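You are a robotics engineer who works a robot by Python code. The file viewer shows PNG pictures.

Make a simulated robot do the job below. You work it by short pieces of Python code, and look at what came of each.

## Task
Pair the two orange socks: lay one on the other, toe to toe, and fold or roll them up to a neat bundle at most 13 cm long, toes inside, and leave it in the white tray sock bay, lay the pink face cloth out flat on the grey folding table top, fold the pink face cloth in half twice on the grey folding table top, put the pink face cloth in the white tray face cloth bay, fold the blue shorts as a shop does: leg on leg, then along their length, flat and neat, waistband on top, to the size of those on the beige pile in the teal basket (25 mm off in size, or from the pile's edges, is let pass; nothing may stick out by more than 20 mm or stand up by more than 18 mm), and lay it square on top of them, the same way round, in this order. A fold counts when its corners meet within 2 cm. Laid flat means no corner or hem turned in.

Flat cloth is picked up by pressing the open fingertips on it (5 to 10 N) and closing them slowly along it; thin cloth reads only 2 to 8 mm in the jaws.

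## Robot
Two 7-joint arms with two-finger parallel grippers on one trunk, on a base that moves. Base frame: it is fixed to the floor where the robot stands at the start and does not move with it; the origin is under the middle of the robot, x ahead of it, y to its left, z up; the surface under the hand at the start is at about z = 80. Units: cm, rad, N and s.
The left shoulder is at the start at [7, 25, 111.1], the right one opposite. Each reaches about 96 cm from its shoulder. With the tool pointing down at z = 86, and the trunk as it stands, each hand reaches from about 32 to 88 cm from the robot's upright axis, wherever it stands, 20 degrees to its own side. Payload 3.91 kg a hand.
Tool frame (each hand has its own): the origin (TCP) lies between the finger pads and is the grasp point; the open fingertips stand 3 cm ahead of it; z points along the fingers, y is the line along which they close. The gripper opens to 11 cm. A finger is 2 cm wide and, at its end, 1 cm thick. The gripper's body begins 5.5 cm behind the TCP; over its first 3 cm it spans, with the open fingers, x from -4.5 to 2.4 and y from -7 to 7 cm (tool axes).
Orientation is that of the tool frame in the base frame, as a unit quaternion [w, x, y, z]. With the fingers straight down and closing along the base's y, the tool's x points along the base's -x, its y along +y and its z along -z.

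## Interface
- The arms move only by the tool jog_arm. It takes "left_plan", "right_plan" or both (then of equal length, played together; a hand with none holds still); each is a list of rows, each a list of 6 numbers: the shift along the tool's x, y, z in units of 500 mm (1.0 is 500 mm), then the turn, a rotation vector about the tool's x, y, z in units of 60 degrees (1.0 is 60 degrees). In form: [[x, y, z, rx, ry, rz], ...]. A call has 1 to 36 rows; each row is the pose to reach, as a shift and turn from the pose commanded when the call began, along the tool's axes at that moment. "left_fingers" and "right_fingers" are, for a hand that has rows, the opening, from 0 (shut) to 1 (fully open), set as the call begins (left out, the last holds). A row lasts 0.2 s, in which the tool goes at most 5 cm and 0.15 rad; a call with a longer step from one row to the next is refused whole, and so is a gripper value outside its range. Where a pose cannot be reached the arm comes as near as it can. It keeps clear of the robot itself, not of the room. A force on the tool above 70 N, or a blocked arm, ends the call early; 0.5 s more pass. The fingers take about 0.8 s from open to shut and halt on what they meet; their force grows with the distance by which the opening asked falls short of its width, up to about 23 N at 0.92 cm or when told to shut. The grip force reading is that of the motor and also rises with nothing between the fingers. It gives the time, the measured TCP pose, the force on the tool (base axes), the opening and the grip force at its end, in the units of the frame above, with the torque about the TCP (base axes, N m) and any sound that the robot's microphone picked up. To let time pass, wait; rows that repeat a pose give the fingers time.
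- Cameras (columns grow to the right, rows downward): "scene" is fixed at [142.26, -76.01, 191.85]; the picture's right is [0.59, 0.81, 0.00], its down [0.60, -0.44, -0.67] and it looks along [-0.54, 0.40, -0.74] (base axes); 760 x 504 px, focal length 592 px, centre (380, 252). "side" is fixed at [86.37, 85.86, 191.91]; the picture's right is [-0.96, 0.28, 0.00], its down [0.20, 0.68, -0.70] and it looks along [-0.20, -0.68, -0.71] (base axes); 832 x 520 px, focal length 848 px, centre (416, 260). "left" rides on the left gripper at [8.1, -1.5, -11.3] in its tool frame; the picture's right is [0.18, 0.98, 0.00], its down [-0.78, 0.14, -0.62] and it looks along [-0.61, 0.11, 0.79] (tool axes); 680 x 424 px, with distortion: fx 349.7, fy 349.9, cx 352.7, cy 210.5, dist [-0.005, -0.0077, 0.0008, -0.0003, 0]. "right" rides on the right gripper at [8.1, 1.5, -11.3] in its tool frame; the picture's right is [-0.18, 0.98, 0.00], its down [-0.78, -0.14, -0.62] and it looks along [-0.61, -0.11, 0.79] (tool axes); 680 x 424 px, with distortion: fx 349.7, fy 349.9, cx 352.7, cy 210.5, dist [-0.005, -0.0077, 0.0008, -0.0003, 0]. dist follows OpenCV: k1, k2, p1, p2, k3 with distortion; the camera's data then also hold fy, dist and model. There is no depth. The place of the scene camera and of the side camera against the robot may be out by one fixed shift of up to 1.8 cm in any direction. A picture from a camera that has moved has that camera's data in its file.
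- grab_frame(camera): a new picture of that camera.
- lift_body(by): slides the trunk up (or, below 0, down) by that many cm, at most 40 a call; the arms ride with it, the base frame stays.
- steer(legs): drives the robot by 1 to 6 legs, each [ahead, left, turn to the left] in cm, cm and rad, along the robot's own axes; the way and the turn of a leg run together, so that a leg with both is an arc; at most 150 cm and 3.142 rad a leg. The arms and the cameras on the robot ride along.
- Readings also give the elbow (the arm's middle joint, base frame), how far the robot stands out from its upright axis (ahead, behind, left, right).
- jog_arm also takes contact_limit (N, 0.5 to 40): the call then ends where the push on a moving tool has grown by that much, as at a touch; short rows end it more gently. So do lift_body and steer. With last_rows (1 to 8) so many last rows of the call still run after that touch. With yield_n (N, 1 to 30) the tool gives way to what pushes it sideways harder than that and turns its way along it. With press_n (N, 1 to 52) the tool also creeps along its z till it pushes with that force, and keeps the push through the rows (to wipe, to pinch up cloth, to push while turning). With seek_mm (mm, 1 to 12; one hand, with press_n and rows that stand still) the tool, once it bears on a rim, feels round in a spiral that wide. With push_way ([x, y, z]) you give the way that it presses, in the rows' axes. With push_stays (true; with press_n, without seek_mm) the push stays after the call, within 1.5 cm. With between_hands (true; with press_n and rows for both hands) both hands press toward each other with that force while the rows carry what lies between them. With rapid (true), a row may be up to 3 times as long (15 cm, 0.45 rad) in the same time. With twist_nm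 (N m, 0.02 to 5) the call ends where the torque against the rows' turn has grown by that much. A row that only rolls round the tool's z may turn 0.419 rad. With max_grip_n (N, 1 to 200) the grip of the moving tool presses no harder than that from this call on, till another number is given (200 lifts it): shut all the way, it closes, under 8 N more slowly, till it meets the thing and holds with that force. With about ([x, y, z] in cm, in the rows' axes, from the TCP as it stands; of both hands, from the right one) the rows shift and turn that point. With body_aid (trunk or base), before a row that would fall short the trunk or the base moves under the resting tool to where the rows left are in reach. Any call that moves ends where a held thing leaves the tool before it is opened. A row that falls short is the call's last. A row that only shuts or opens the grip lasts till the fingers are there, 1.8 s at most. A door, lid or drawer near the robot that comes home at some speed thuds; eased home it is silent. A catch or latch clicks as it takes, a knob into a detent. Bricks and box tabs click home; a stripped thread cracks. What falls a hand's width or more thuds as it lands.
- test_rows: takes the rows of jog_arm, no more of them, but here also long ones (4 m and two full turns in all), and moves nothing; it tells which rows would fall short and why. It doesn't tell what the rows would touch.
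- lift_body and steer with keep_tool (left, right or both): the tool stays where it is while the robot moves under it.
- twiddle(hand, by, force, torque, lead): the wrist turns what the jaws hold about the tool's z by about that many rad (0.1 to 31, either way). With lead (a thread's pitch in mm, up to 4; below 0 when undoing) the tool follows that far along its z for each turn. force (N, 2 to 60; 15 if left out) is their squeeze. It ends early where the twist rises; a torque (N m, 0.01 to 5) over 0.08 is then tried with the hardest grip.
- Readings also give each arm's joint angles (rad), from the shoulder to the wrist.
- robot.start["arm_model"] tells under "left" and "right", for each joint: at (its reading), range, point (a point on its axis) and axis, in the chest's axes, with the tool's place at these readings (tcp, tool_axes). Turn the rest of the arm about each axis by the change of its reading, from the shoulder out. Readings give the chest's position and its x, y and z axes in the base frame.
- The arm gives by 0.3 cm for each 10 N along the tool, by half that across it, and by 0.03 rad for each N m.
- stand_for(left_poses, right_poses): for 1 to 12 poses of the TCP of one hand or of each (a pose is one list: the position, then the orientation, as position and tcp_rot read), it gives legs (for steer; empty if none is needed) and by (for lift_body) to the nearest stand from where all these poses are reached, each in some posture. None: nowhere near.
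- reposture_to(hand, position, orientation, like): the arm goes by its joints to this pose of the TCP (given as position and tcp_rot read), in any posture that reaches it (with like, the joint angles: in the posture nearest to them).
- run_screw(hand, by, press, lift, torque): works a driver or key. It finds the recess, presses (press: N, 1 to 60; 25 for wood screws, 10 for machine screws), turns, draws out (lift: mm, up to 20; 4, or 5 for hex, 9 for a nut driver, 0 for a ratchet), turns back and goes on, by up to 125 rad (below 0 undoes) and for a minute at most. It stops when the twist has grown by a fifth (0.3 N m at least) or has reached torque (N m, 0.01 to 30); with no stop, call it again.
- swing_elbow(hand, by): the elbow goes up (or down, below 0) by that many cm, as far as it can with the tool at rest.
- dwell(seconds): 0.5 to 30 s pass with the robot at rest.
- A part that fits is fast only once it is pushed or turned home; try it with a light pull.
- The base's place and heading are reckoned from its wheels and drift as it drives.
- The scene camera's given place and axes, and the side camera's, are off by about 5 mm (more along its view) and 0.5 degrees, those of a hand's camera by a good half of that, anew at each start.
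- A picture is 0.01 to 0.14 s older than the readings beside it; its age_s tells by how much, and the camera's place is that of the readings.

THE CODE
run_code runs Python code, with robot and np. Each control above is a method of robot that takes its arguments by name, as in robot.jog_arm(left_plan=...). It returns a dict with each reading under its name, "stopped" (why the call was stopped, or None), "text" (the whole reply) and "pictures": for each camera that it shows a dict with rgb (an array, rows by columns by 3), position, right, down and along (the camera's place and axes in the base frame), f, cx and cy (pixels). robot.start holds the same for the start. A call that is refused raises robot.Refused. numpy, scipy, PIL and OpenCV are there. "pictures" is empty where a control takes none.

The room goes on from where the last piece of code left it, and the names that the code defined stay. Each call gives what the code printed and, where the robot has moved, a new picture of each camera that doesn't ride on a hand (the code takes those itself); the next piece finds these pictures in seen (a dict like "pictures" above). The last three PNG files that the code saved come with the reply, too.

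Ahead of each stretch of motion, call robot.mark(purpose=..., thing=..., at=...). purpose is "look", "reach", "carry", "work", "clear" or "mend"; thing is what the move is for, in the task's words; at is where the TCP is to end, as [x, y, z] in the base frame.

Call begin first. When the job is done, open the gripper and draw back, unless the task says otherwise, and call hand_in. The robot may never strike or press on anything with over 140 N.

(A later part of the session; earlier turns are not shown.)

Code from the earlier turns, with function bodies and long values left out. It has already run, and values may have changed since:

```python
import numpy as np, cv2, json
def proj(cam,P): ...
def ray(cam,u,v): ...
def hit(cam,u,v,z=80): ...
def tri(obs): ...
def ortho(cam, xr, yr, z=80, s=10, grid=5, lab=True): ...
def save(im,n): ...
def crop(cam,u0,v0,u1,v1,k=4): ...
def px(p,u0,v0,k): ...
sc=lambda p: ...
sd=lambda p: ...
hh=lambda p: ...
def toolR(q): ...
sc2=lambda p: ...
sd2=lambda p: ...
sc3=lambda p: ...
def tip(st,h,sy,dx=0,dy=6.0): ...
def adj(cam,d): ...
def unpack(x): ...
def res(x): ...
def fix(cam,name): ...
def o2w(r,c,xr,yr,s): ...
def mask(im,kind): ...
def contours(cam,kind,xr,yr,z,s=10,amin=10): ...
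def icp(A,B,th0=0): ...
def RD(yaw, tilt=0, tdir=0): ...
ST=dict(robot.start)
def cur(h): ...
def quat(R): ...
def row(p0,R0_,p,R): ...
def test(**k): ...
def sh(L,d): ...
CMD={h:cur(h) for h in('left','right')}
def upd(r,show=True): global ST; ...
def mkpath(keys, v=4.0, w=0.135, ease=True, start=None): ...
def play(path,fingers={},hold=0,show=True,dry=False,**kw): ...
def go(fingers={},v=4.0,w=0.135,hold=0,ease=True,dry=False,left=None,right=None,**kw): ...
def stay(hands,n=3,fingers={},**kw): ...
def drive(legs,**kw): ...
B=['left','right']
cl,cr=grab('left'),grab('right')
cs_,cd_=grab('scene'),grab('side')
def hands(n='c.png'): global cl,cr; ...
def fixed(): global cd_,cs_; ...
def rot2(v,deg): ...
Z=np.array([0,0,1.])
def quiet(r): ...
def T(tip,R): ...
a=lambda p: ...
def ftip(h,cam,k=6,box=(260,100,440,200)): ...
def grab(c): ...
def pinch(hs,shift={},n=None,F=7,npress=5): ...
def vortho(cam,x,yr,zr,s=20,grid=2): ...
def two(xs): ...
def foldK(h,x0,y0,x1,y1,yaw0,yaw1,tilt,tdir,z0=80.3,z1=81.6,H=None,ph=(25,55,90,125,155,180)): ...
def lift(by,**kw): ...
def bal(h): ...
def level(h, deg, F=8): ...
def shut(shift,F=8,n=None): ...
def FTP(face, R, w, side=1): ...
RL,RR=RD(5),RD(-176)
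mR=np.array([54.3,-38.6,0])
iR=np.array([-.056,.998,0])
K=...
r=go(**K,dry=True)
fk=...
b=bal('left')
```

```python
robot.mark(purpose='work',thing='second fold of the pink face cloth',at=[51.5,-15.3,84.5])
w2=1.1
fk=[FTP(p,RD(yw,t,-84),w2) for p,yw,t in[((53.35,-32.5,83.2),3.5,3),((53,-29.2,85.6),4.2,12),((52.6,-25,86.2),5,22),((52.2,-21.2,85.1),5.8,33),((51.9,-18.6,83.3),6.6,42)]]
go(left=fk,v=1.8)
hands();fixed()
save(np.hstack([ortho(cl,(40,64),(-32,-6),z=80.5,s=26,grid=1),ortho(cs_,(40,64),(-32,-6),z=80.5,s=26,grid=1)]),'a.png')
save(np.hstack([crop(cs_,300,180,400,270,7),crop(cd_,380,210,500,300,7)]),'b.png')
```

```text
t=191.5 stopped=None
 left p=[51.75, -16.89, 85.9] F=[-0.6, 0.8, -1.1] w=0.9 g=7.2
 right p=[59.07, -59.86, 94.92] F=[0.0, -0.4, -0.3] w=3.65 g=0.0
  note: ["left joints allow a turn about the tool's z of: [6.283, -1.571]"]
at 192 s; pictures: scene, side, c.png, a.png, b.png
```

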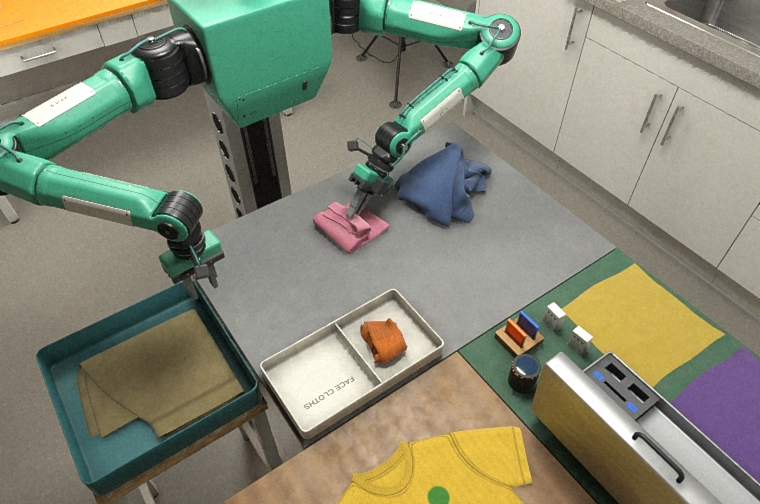

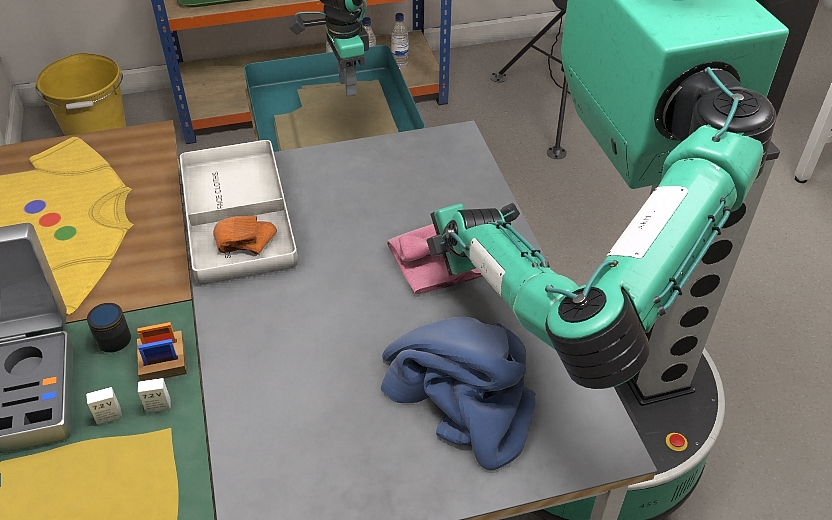

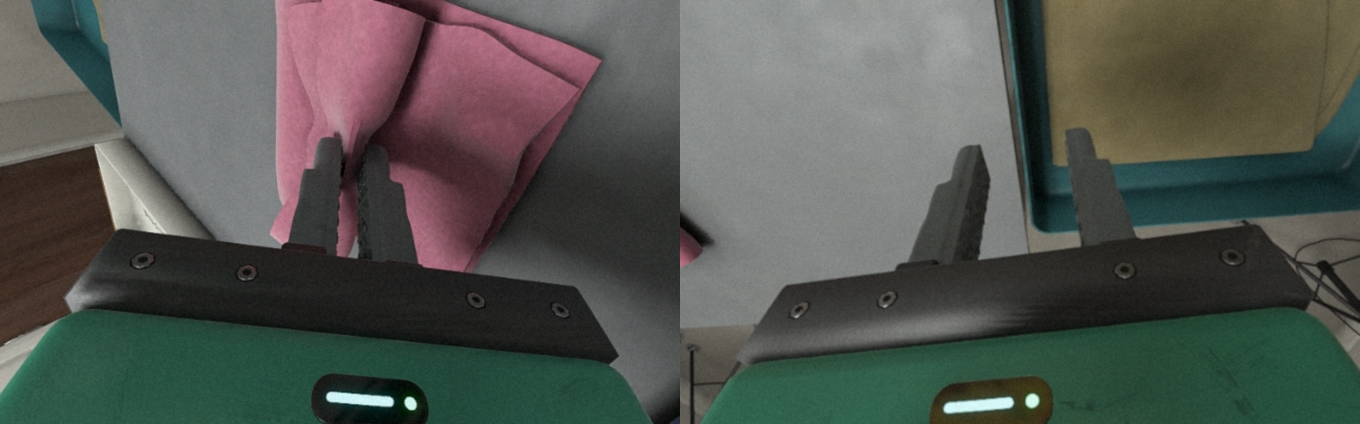

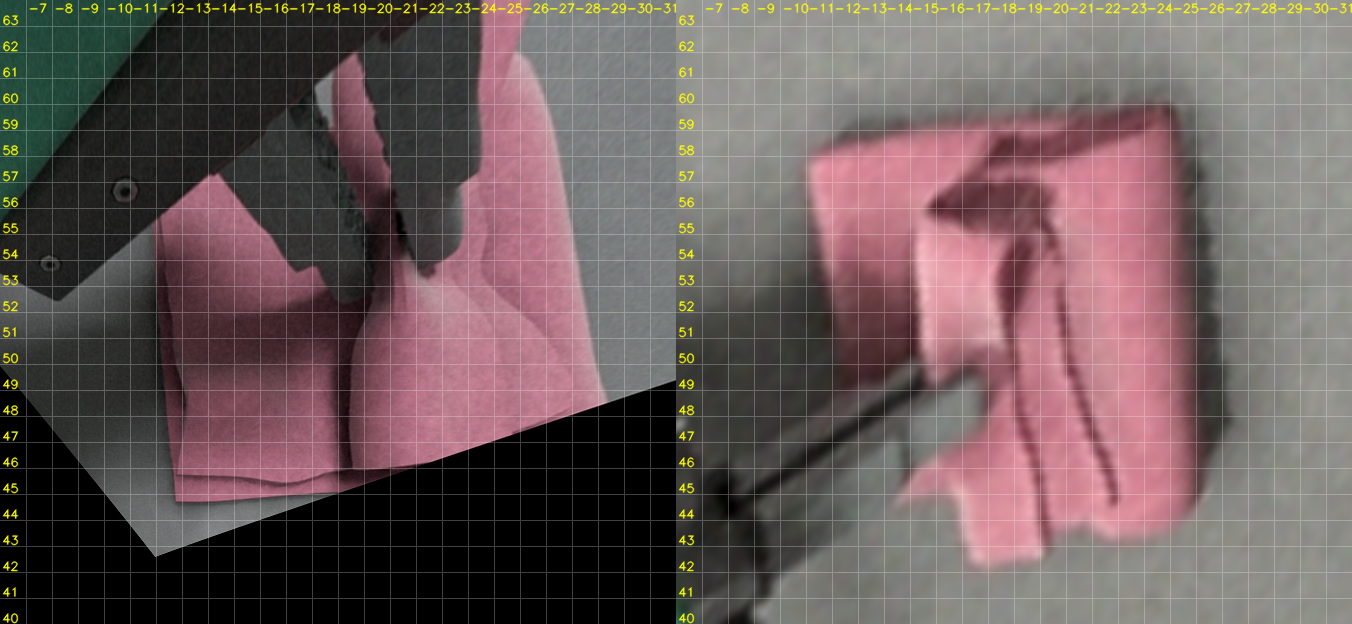

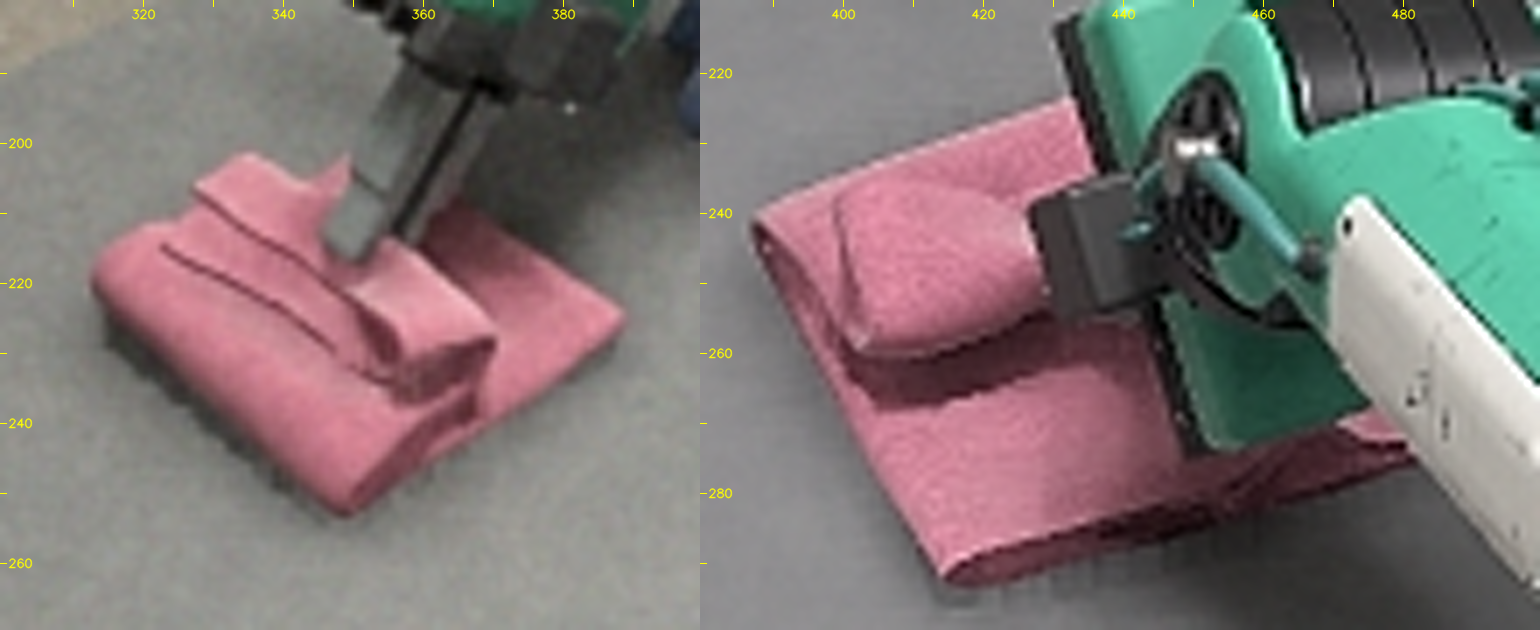

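```python
go(left=[FTP((51.7,-16.9,82.0),RD(6.6,45,-84),0.9)],v=1)
fixed(); save(np.hstack([crop(cs_,300,180,400,270,7),crop(cd_,380,210,500,300,7)]),'b.png')
robot.mark(purpose='clear',thing='pink face cloth, folded twice',at=[51,-10,91])
p0,R_=CMD['left']; fw=np.array([-.115,.993,0])
play({'left':[(p0+fw*a+Z*z,R_) for a,z in((0,0.6),(0.8,1.1),(2.2,1.9),(3.6,3.4),(4.4,5.2),(4.6,6))]},fingers=dict(left=2.4),max_grip_n=200)
hands();fixed()
save(np.hstack([ortho(cl,(40,64),(-32,-6),z=80.9,s=26,grid=1),ortho(cs_,(40,64),(-32,-6),z=80.9,s=26,grid=1)]),'a.png')
```

```text
t=193.4 stopped=None
 left p=[51.54, -15.14, 84.38] F=[-0.2, 0.8, -0.2] w=0.93 g=7.1
 right p=[59.08, -59.84, 94.95] F=[0.0, -0.4, -0.3] w=3.65 g=0.1
  note: ["left joints allow a turn about the tool's z of: [6.283, -1.571]"]
t=194.9 stopped=None
 left p=[50.95, -10.49, 90.36] F=[-0.1, 0.6, -1.2] w=2.42 g=0.1
 right p=[59.07, -59.84, 94.94] F=[0.1, -0.2, -0.1] w=3.65 g=0.1
  note: ["left joints allow a turn about the tool's z of: [5.411, -1.571]"]
at 195 s; pictures: scene, side, b.png, c.png, a.png
```

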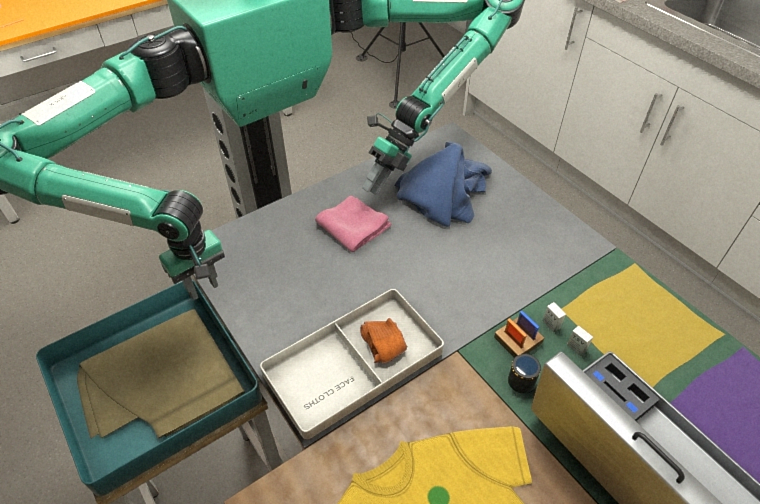

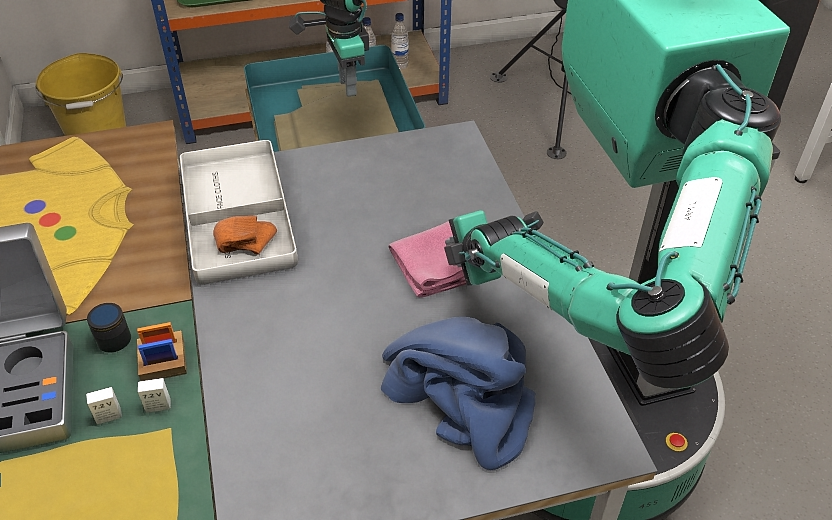

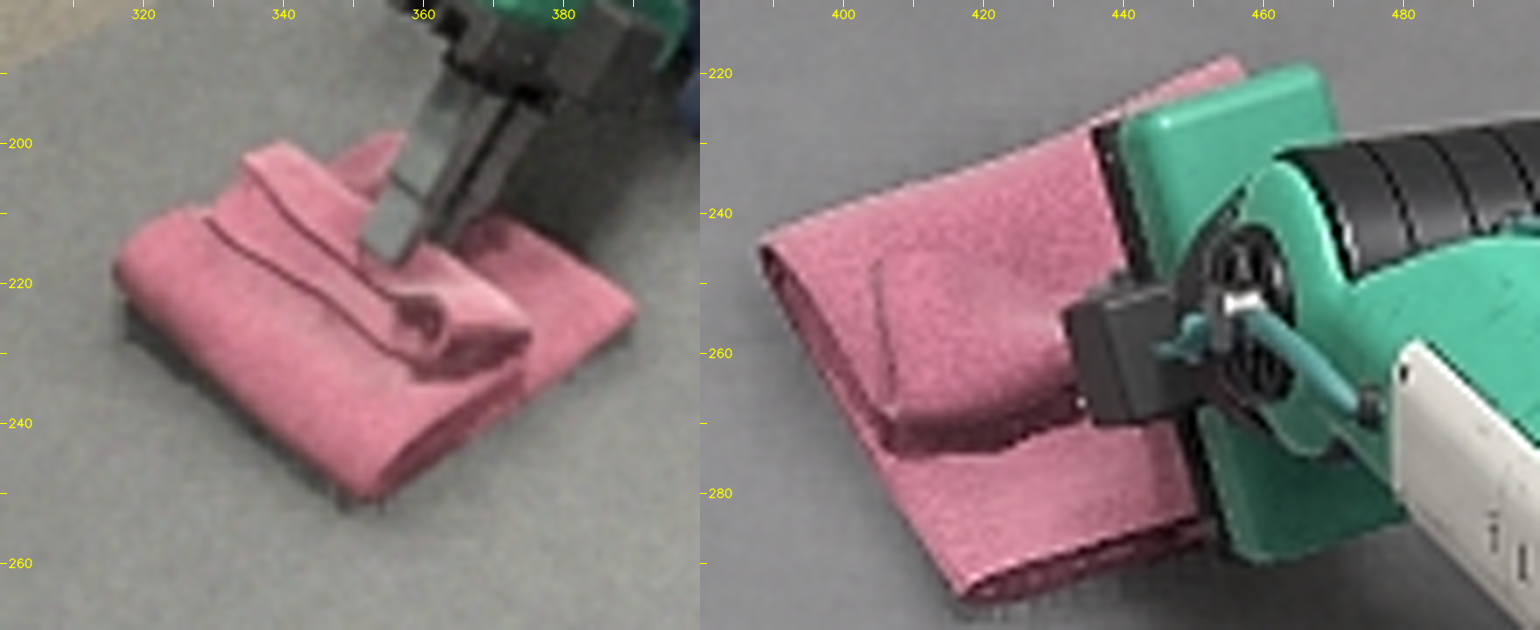

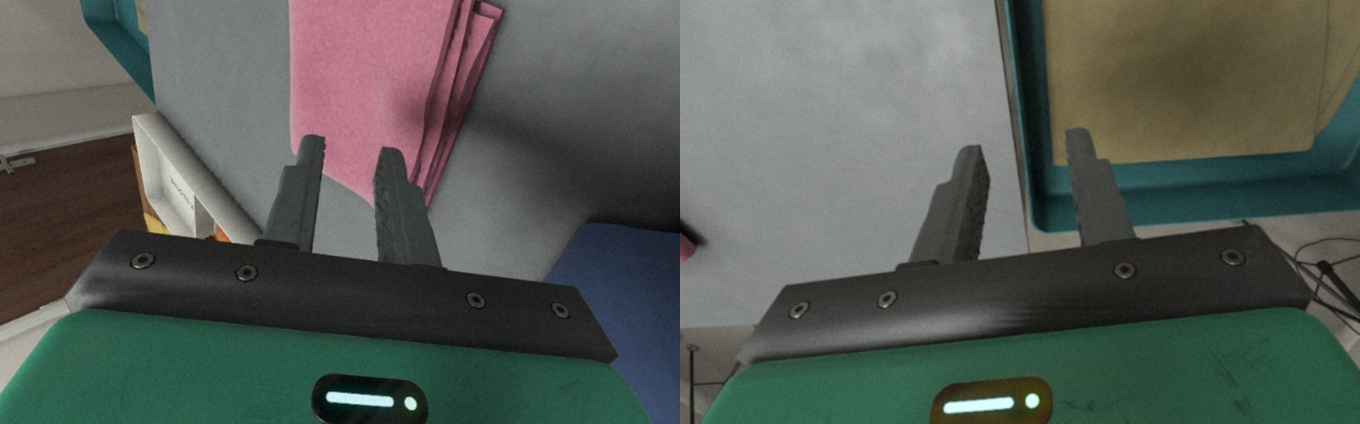

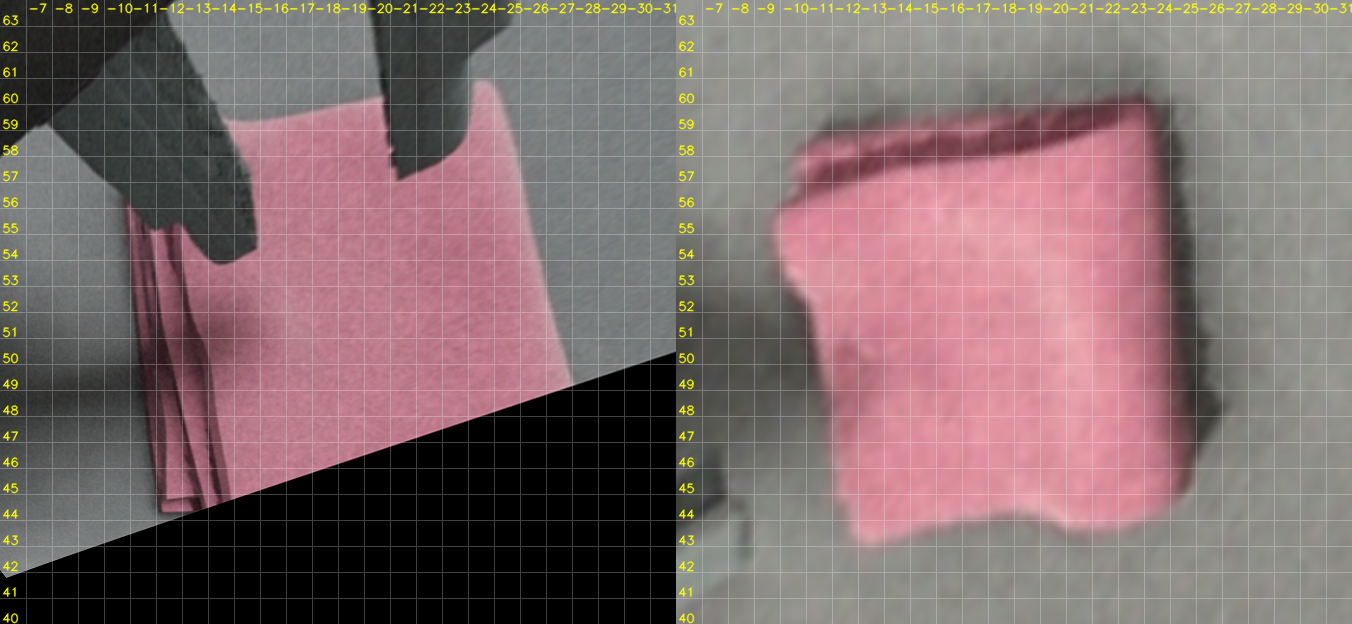

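```python
cl0=cl
robot.mark(purpose='reach',thing='folded pink face cloth',at=[52,-20,92])
K=dict(left=[((49,-3,96),RD(0,35,-84)),((46,6,103),RD(-20,22,-90))],right=[((56,-42,94),RD(-176)),((52,-22,92),RD(-174))])
r=go(**K,dry=True)
if 'every row' in r['text']:
    go(**K,fingers=dict(right=6))
    hands();fixed()
    save(np.hstack([crop(cs_,305,185,400,260,8),crop(cd_,385,215,500,305,8)[:600]]),'b.png')
    save(np.hstack([ortho(cl,(38,64),(-32,-6),z=80.9,s=26,grid=1),ortho(cr,(38,64),(-32,-6),z=81.1,s=26,grid=1)]),'a.png')
```

```text
12 rows: every row is in reach
t=198.5 stopped=None
 left p=[46.04, 6.03, 102.94] F=[-0.2, 0.5, -0.3] w=2.42 g=0.0
 right p=[52.05, -21.86, 91.89] F=[0.0, -0.4, 0.0] w=5.95 g=0.0
  note: ["left joints allow a turn about the tool's z of: [3.665, -2.269]", "right joints allow a turn about the tool's z of: [1.396, -4.538]"]
at 199 s; pictures: scene, side, c.png, b.png, a.png
```

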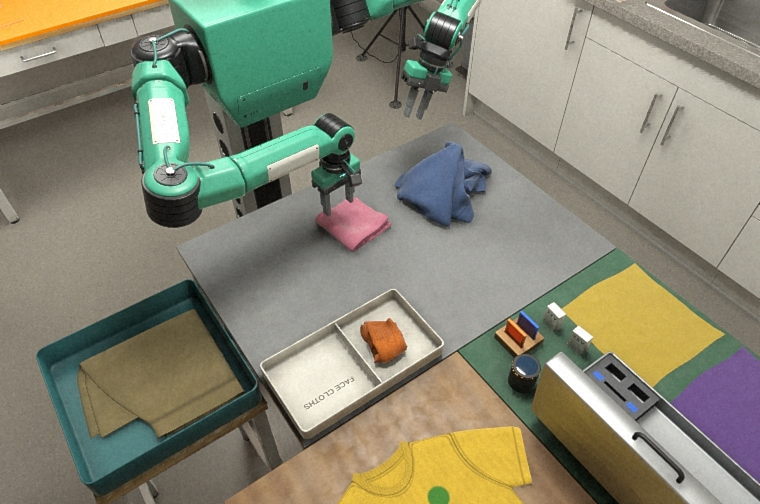

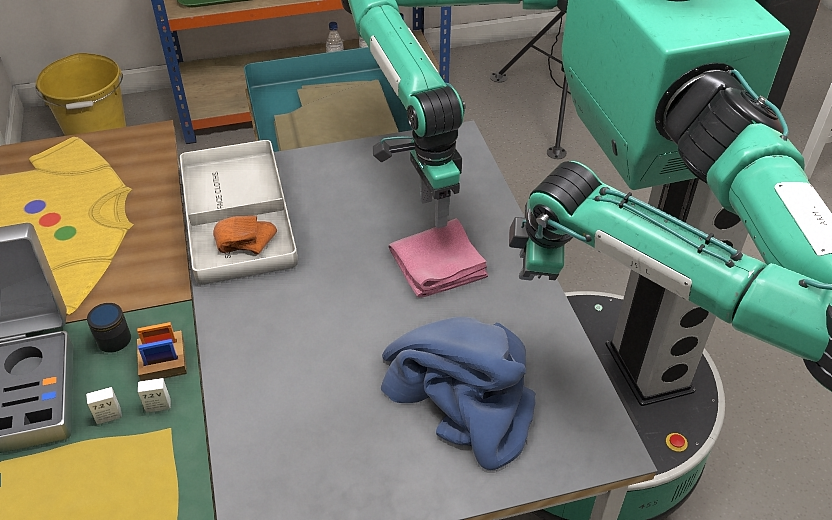

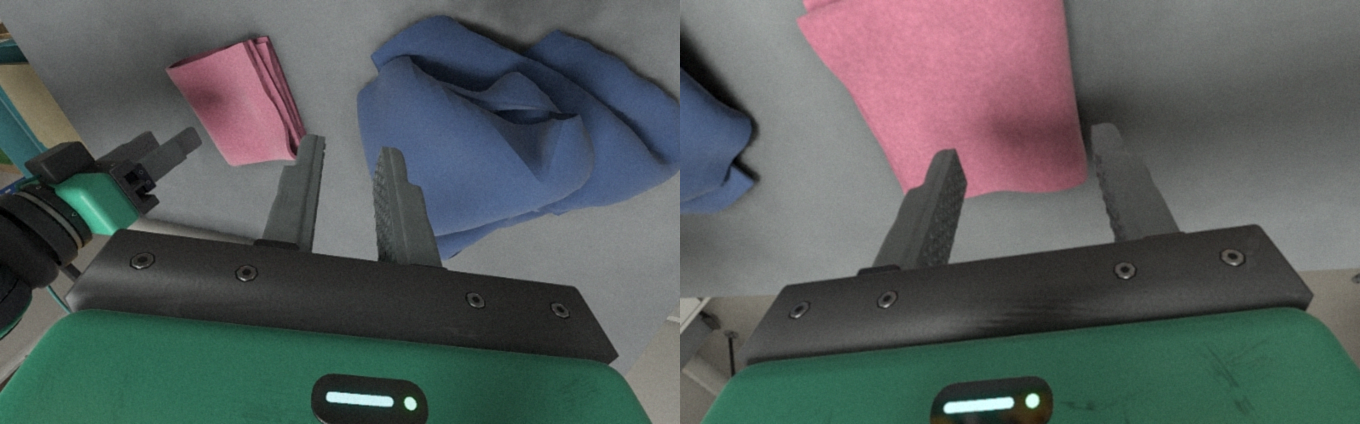

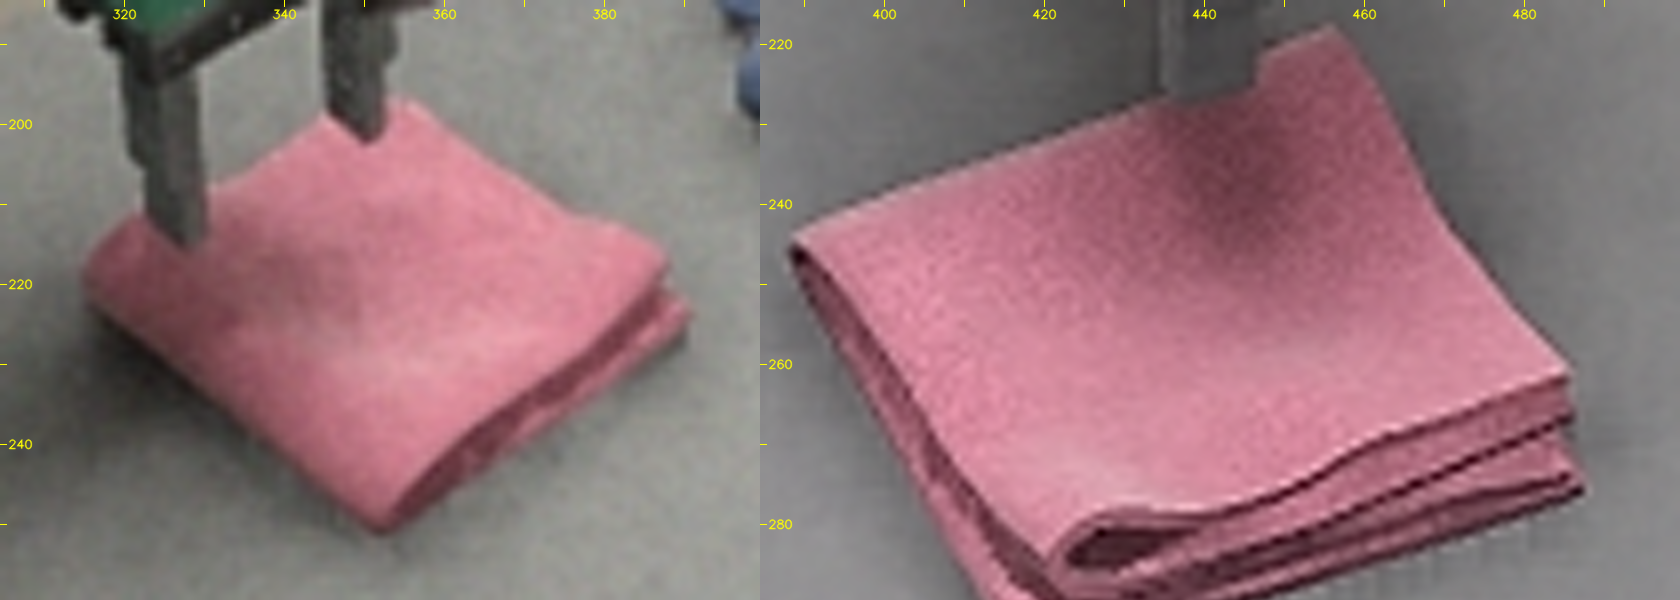

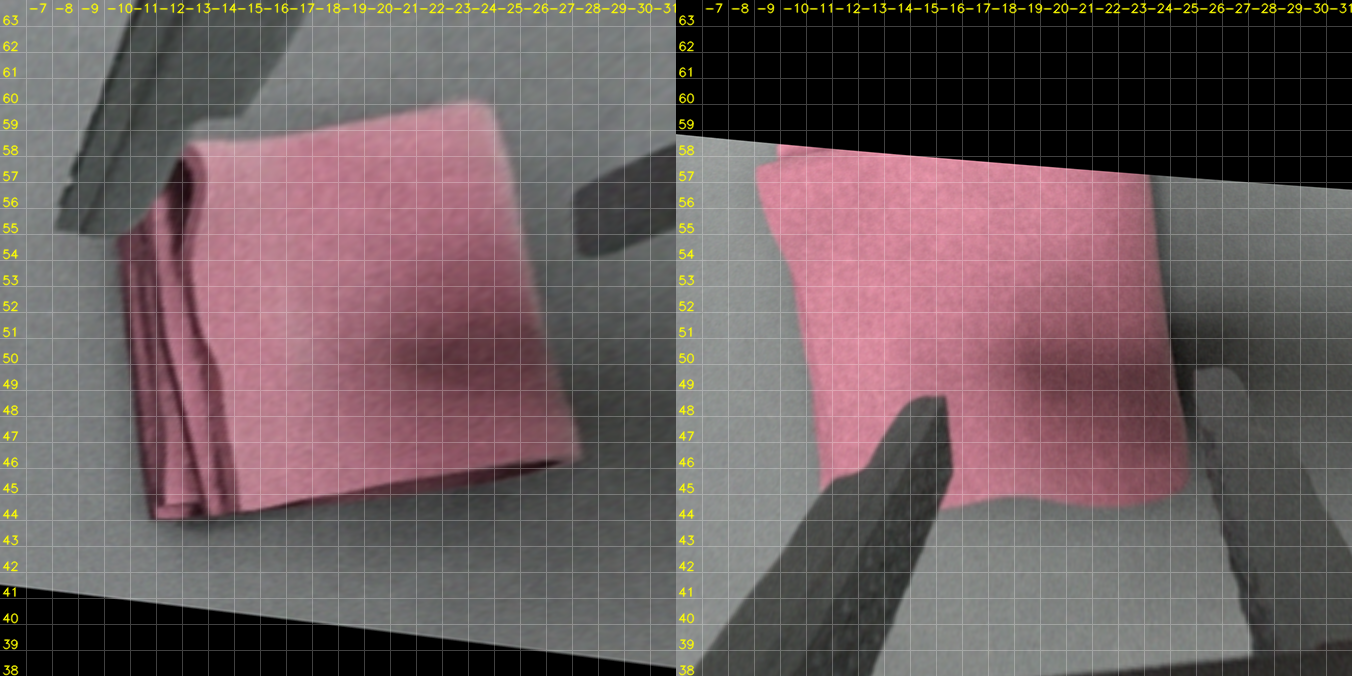

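```python
save(np.hstack([crop(cl,225,20,305,100,9),crop(cd_,455,245,495,285,18)]),'a.png')
save(np.hstack([crop(cs_,330,185,370,225,18),crop(cr,210,150,310,230,9)]),'b.png')
print(cl['position'],cr['position'])
```

```text
[ 37.90111156  11.6885942  112.90727895] [ 60.05214367 -22.79353526 103.3042498 ]
at 199 s; pictures: a.png, b.png
```

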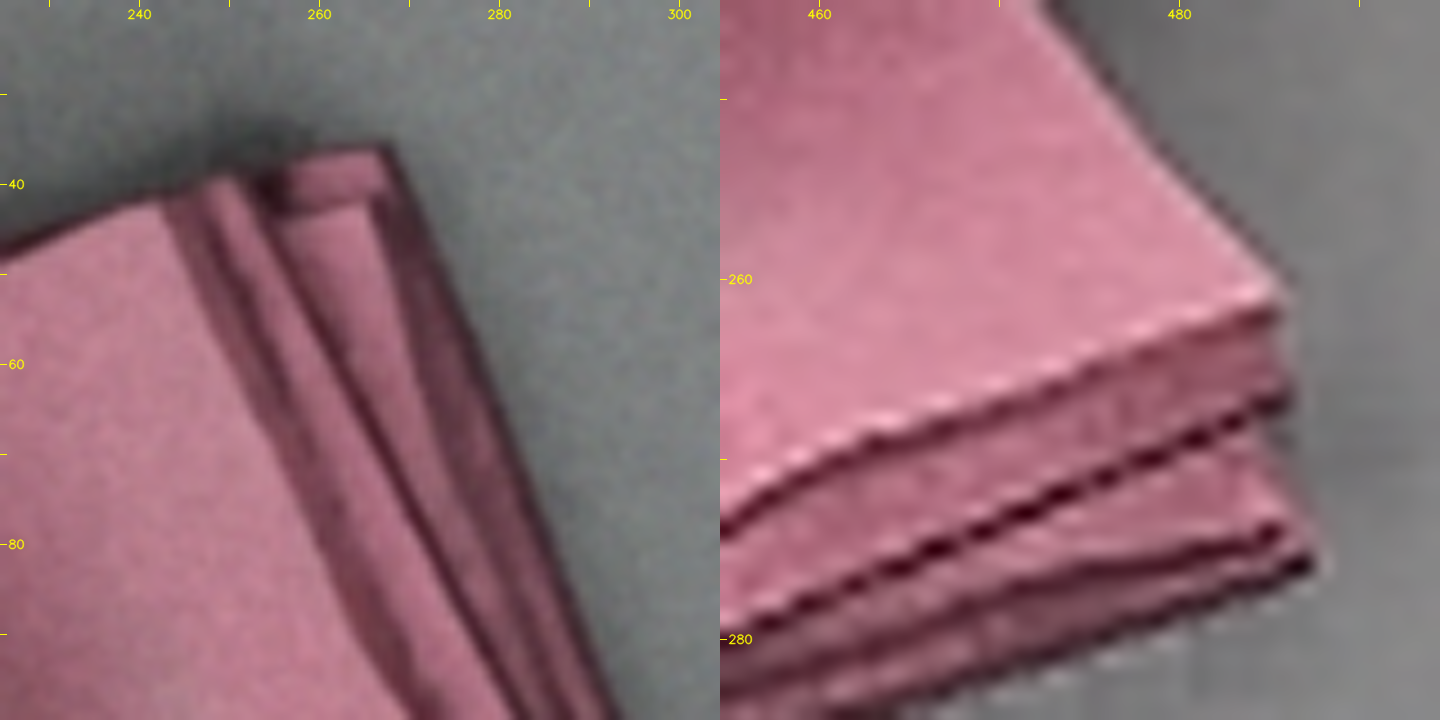

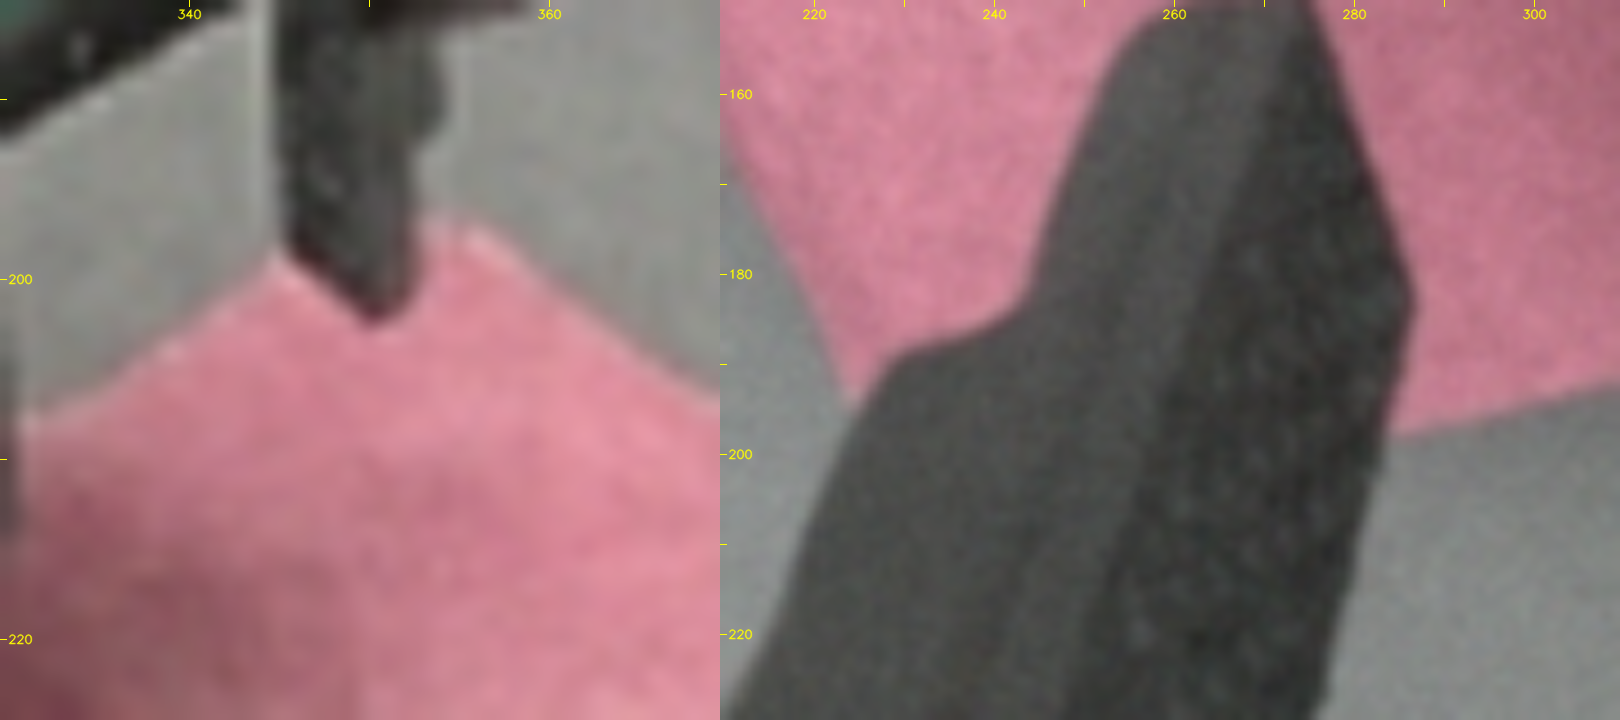

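```python
for n,a,b in(('top',(244.3,41.3),(485.5,261.8)),('3rd',(250.5,39),(486.3,266.5)),('2nd',(266.3,41.3),(485.7,273.9)),('bot',(267.5,36),(487.5,275.7))):
    print(n,[np.round(hit(cl,*a,z)[:2],2).tolist() for z in(80.15,81,82)],[np.round(hit(cd_,*b,z)[:2],2).tolist() for z in(80.15,81,82)])
robot.mark(purpose='mend',thing='upper half of the folded face cloth',at=[51.3,-13.4,84.4])
Rp=RD(-173,4.2,-83); w=4.5
go(right=[FTP((51.3,-11.2,85),Rp,w,-1),FTP((51.3,-11.1,82.6),Rp,w,-1)],fingers=dict(right=w),v=2.5)
hands();fixed()
save(np.hstack([crop(cl,225,20,345,180,5),crop(cd_,410,230,500,310,10)]),'a.png')
save(np.hstack([crop(cr,200,30,440,230,4),ortho(cr,(42,62),(-22,-6),z=81.5,s=40,grid=1)]),'b.png')
```

```text
top [[44.45, -15.55], [44.28, -14.85], [44.08, -14.02]] [[43.85, -15.87], [44.18, -15.09], [44.57, -14.17]]
3rd [[44.3, -14.65], [44.13, -13.97], [43.93, -13.17]] [[44.11, -14.7], [44.44, -13.92], [44.82, -13.02]]
2nd [[44.68, -12.75], [44.51, -12.12], [44.3, -11.37]] [[44.84, -12.96], [45.16, -12.2], [45.54, -11.31]]
bot [[44.2, -12.41], [44.03, -11.78], [43.84, -11.05]] [[44.67, -12.45], [45.0, -11.69], [45.38, -10.8]]
t=200.3 stopped=None
 left p=[46.02, 6.02, 102.94] F=[-0.1, 0.5, -0.4] w=2.42 g=0.1
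 right p=[51.59, -12.96, 85.55] F=[0.1, -0.2, 0.3] w=4.45 g=0.1
  note: ["right joints allow a turn about the tool's z of: [1.396, -4.538]"]
at 200 s; pictures: scene, side, c.png, a.png, b.png
```

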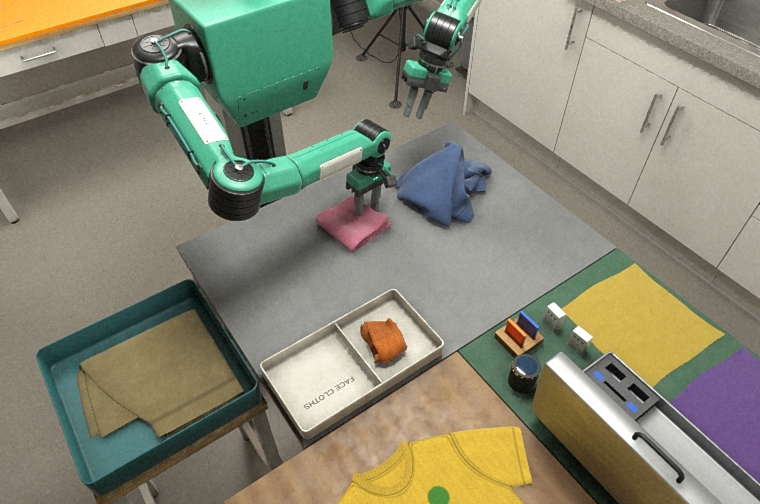

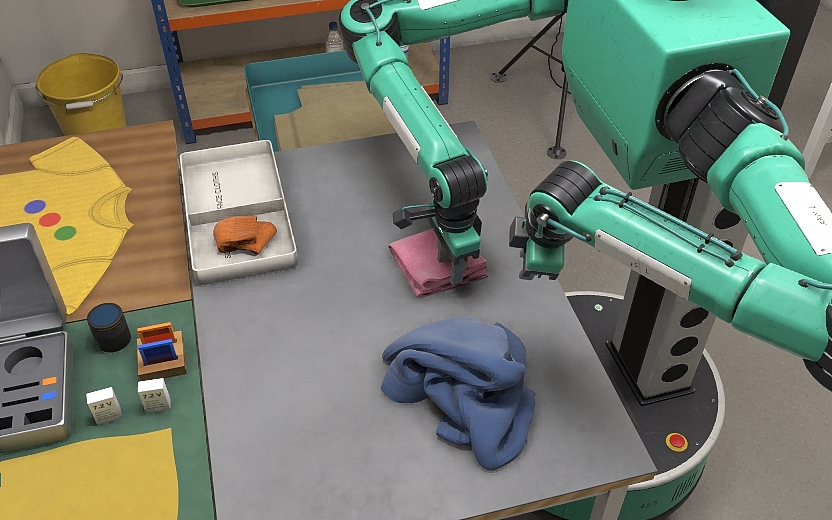

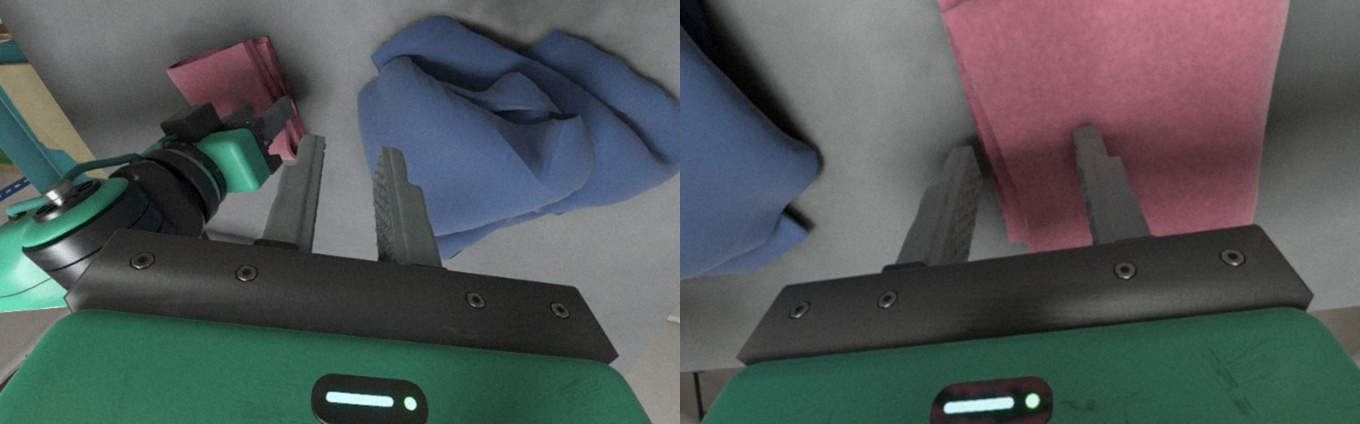

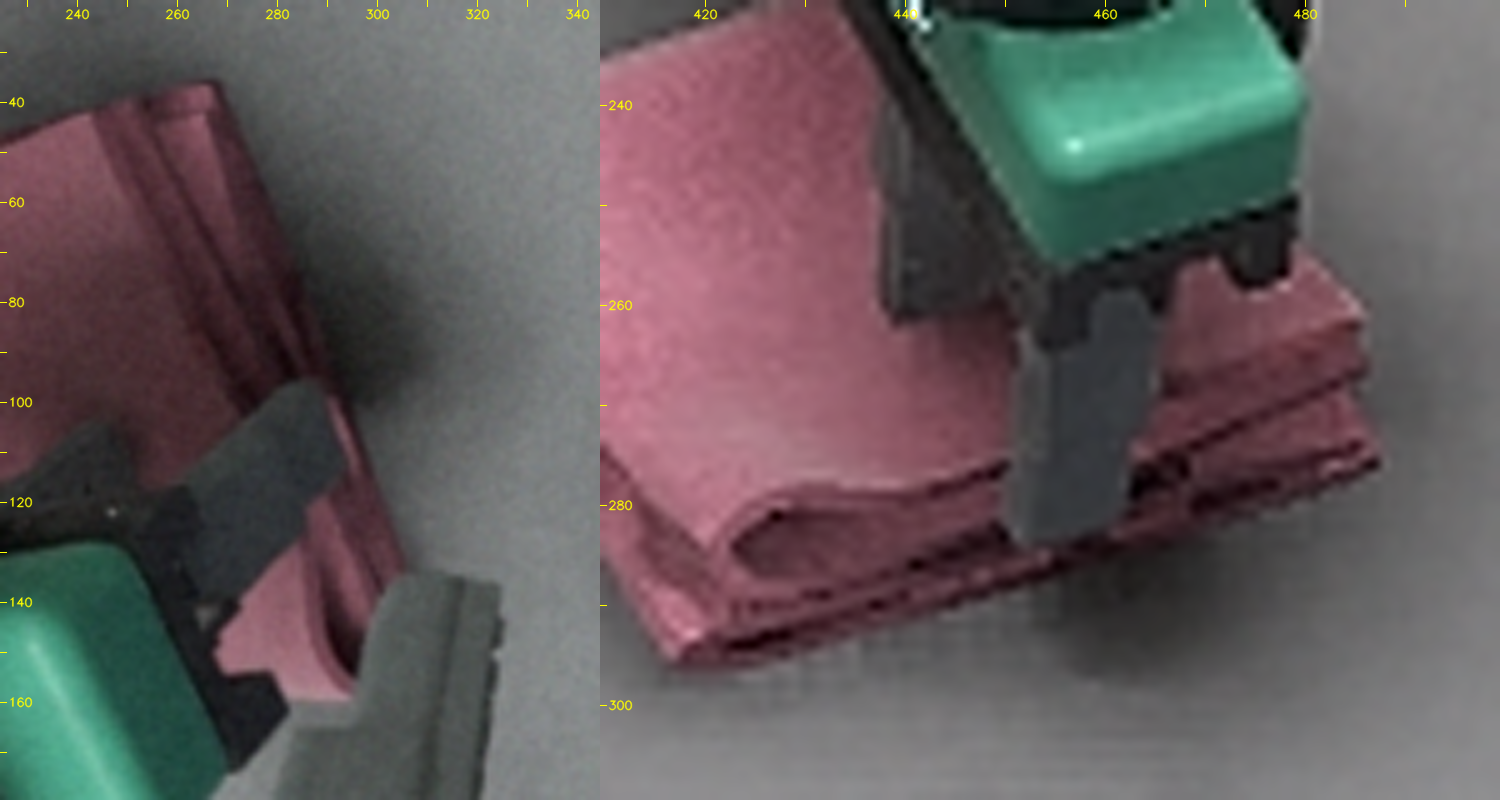

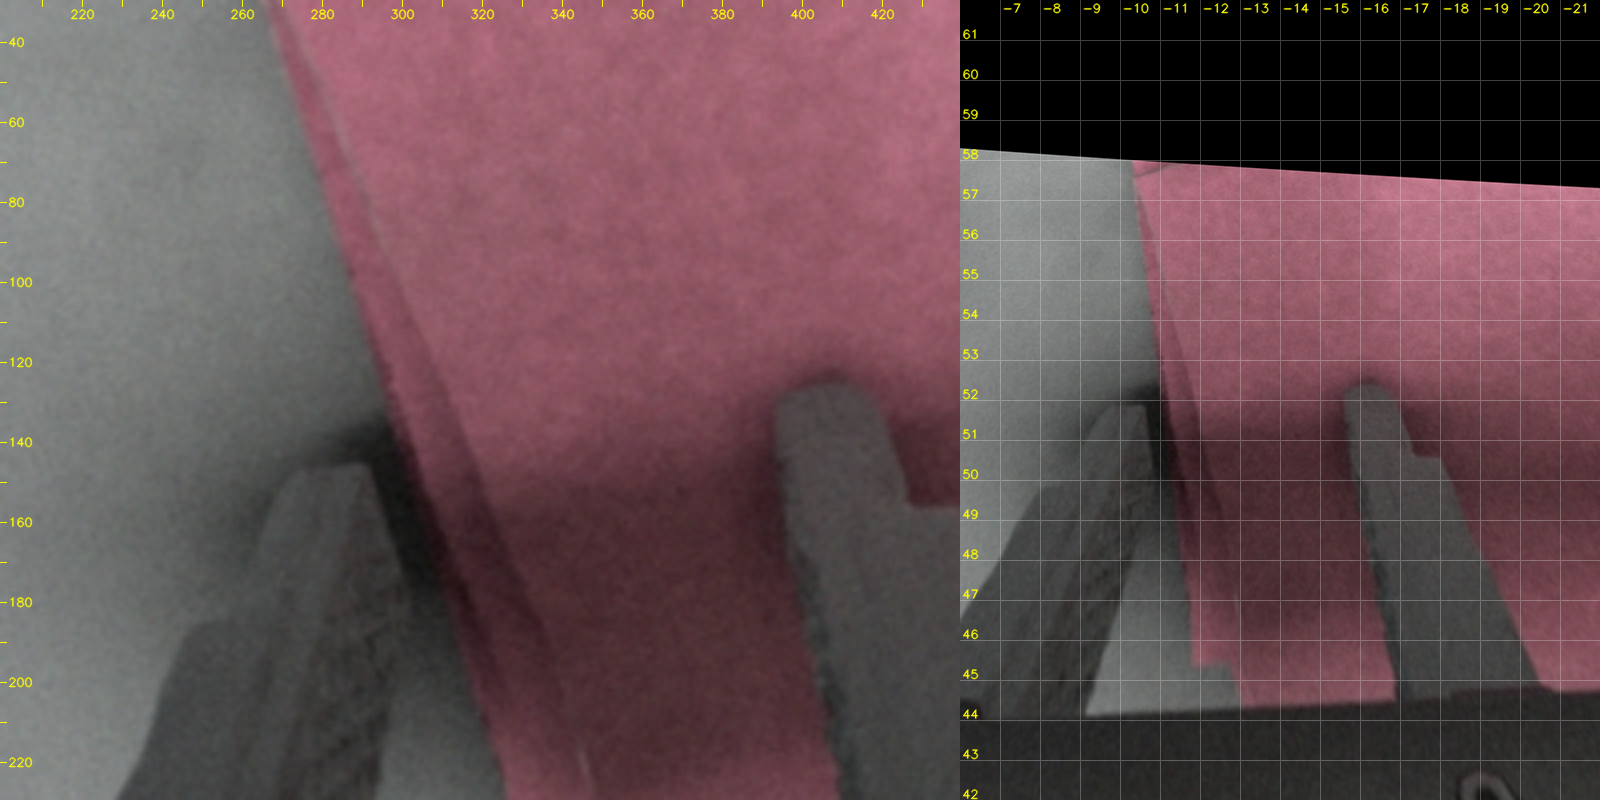

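```python
hands(); fixed()
print(CMD['right'][0], CMD['left'][0])
print({k:v for k,v in ST.items() if k not in('pictures','text')})
```

```text
[ 51.54669316 -13.10915458  85.75672938] [ 46.   6. 103.]
{'stopped': None, 'clock': 200.3, 'left_position': [46.02, 6.02, 102.94], 'left_tcp_rot': [0.033, 0.172, 0.966, -0.189], 'left_wrist_force': [-0.1, 0.5, -0.4], 'left_wrist_torque': [-0.07, 0.0, 0.01], 'left_grip_width': 2.42, 'left_grasp_force': 0.1, 'left_joint angles': [2.1, 1.382, -2.037, 2.459, 1.871, -1.201, 0.663], 'left_elbow': [25.7, 44.2, 122.0], 'right_position': [51.59, -12.96, 85.55], 'right_tcp_rot': [0.039, 0.997, 0.064, 0.001], 'right_wrist_force': [0.1, -0.2, 0.3], 'right_wrist_torque': [0.04, -0.01, -0.01], 'right_grip_width': 4.45, 'right_grasp_force': 0.1, 'right_joint angles': [1.426, 0.117, -1.792, 1.855, -1.772, 1.463, 1.642], 'right_elbow': [56.42, -47.61, 111.9], 'trunk travel left (down, up)': [-61.6, 32.4], 'robot x, y, heading': [10.05, -19.8, -0.005], 'stands out': [54.0, 29.0, 72.0, 34.0], 'chest position': [10.39, -19.52, 118.06], 'chest axes': [[1.0, -0.0041, -0.0032], [0.0041, 1.0, -0.0018], [0.0032, 0.0018, 1.0]], 'arm_model': {'left': {'at': [2.1211, 0.37053, -1.68145, 1.50186, 2.07572, -1.70222, 1.1287], 'range': [[-1.15192, 2.96706], [-0.40143, 2.56563], [-2.56563, 2.56563], [0.03491, 2.51327], [-2.86234, 2.86234], [-2.00713, 2.00713], [-3.00197, 3.00197]], 'point': [[6.56, 17.56, 0.04], [6.56, 25.12, 0.03], [16.08, 29.47, 5.92], [39.0, 37.77, 19.83], [45.47, 27.97, 22.34], [55.99, 5.35, 25.61], [56.0, 5.36, 20.11]], 'axis': [[0.0, -1.0, 0.001], [-0.5263, 0.0009, 0.8503], [-0.7926, -0.3626, -0.4902], [0.4891, 0.102, -0.8662], [-0.4178, 0.8992, -0.1301], [-0.9067, -0.4217, -0.0032], [-0.0025, -0.0022, 1.0]], 'slides': [False, False, False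, False, False, False, False], 'tcp': [56.03, 5.39, 6.61], 'tool_axes': [[-1.0, 0.0067, -0.0025], [0.0067, 1.0, 0.0022], [0.0025, 0.0022, -1.0]]}, 'right': {'at': [2.37295, 0.89588, -2.09631, 1.58598, -1.10078, 1.69786, -2.56005], 'range': [[-1.15192, 2.96706], [-0.40143, 2.56563], [-2.56563, 2.56563], [0.03491, 2.51327], [-2.86234, 2.86234], [-2.00713, 2.00713], [-3.00197, 3.00197]], 'point': [[6.56, -17.32, 0.08], [6.56, -24.88, 0.09], [11.76, -34.25, 5.51], [25.53, -55.01, 18.43], [36.16, -50.02, 20.91], [56.86, -36.12, 24.25], [56.91, -36.12, 18.75]], 'axis': [[0.0, -1.0, 0.001], [0.7216, -0.0007, -0.6923], [0.4326, -0.7803, 0.4517], [-0.3531, 0.3143, 0.8812], [0.8229, 0.5524, 0.1327], [-0.5568, 0.8307, -0.0055], [0.008, -0.0012, -1.0]], 'slides': [False, False, False, False, False, False, False], 'tcp': [57.02, -36.14, 5.25], 'tool_axes': [[-0.9999, -0.009, -0.008], [-0.009, 1.0, -0.0013], [0.008, -0.0012, -1.0]]}}, "left joints allow a turn about the tool's z of": [3.665, -2.269], "right joints allow a turn about the tool's z of": [1.396, -4.538], 'stopped in row 5 (right hand)': "the force on the tool changed by as much as was asked; the commanded pose now lies on the row's line, as far along as the tool got", 'left_mean force': [-0.33, 0.95, 4.48], 'left_still pressing with': 8, 'right_mean force': [0.02, -0.07, -0.29], 'right_still pressing with': 7, 'right hand out of reach, approached as far as the arm can': 'row 3 (row 3: joint 4 at its end (1 is at the shoulder); short by 1.2 cm and 0.0 rad)', 'stopped in row 9 (right hand)': "the force on the tool changed by as much as was asked; the commanded pose now lies on the row's line, as far along as the tool got", 'stopped in row 1 (right hand)': 'the held thing left the tool; the commanded pose is now the measured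 one'}
at 200 s; pictures: c.png
```

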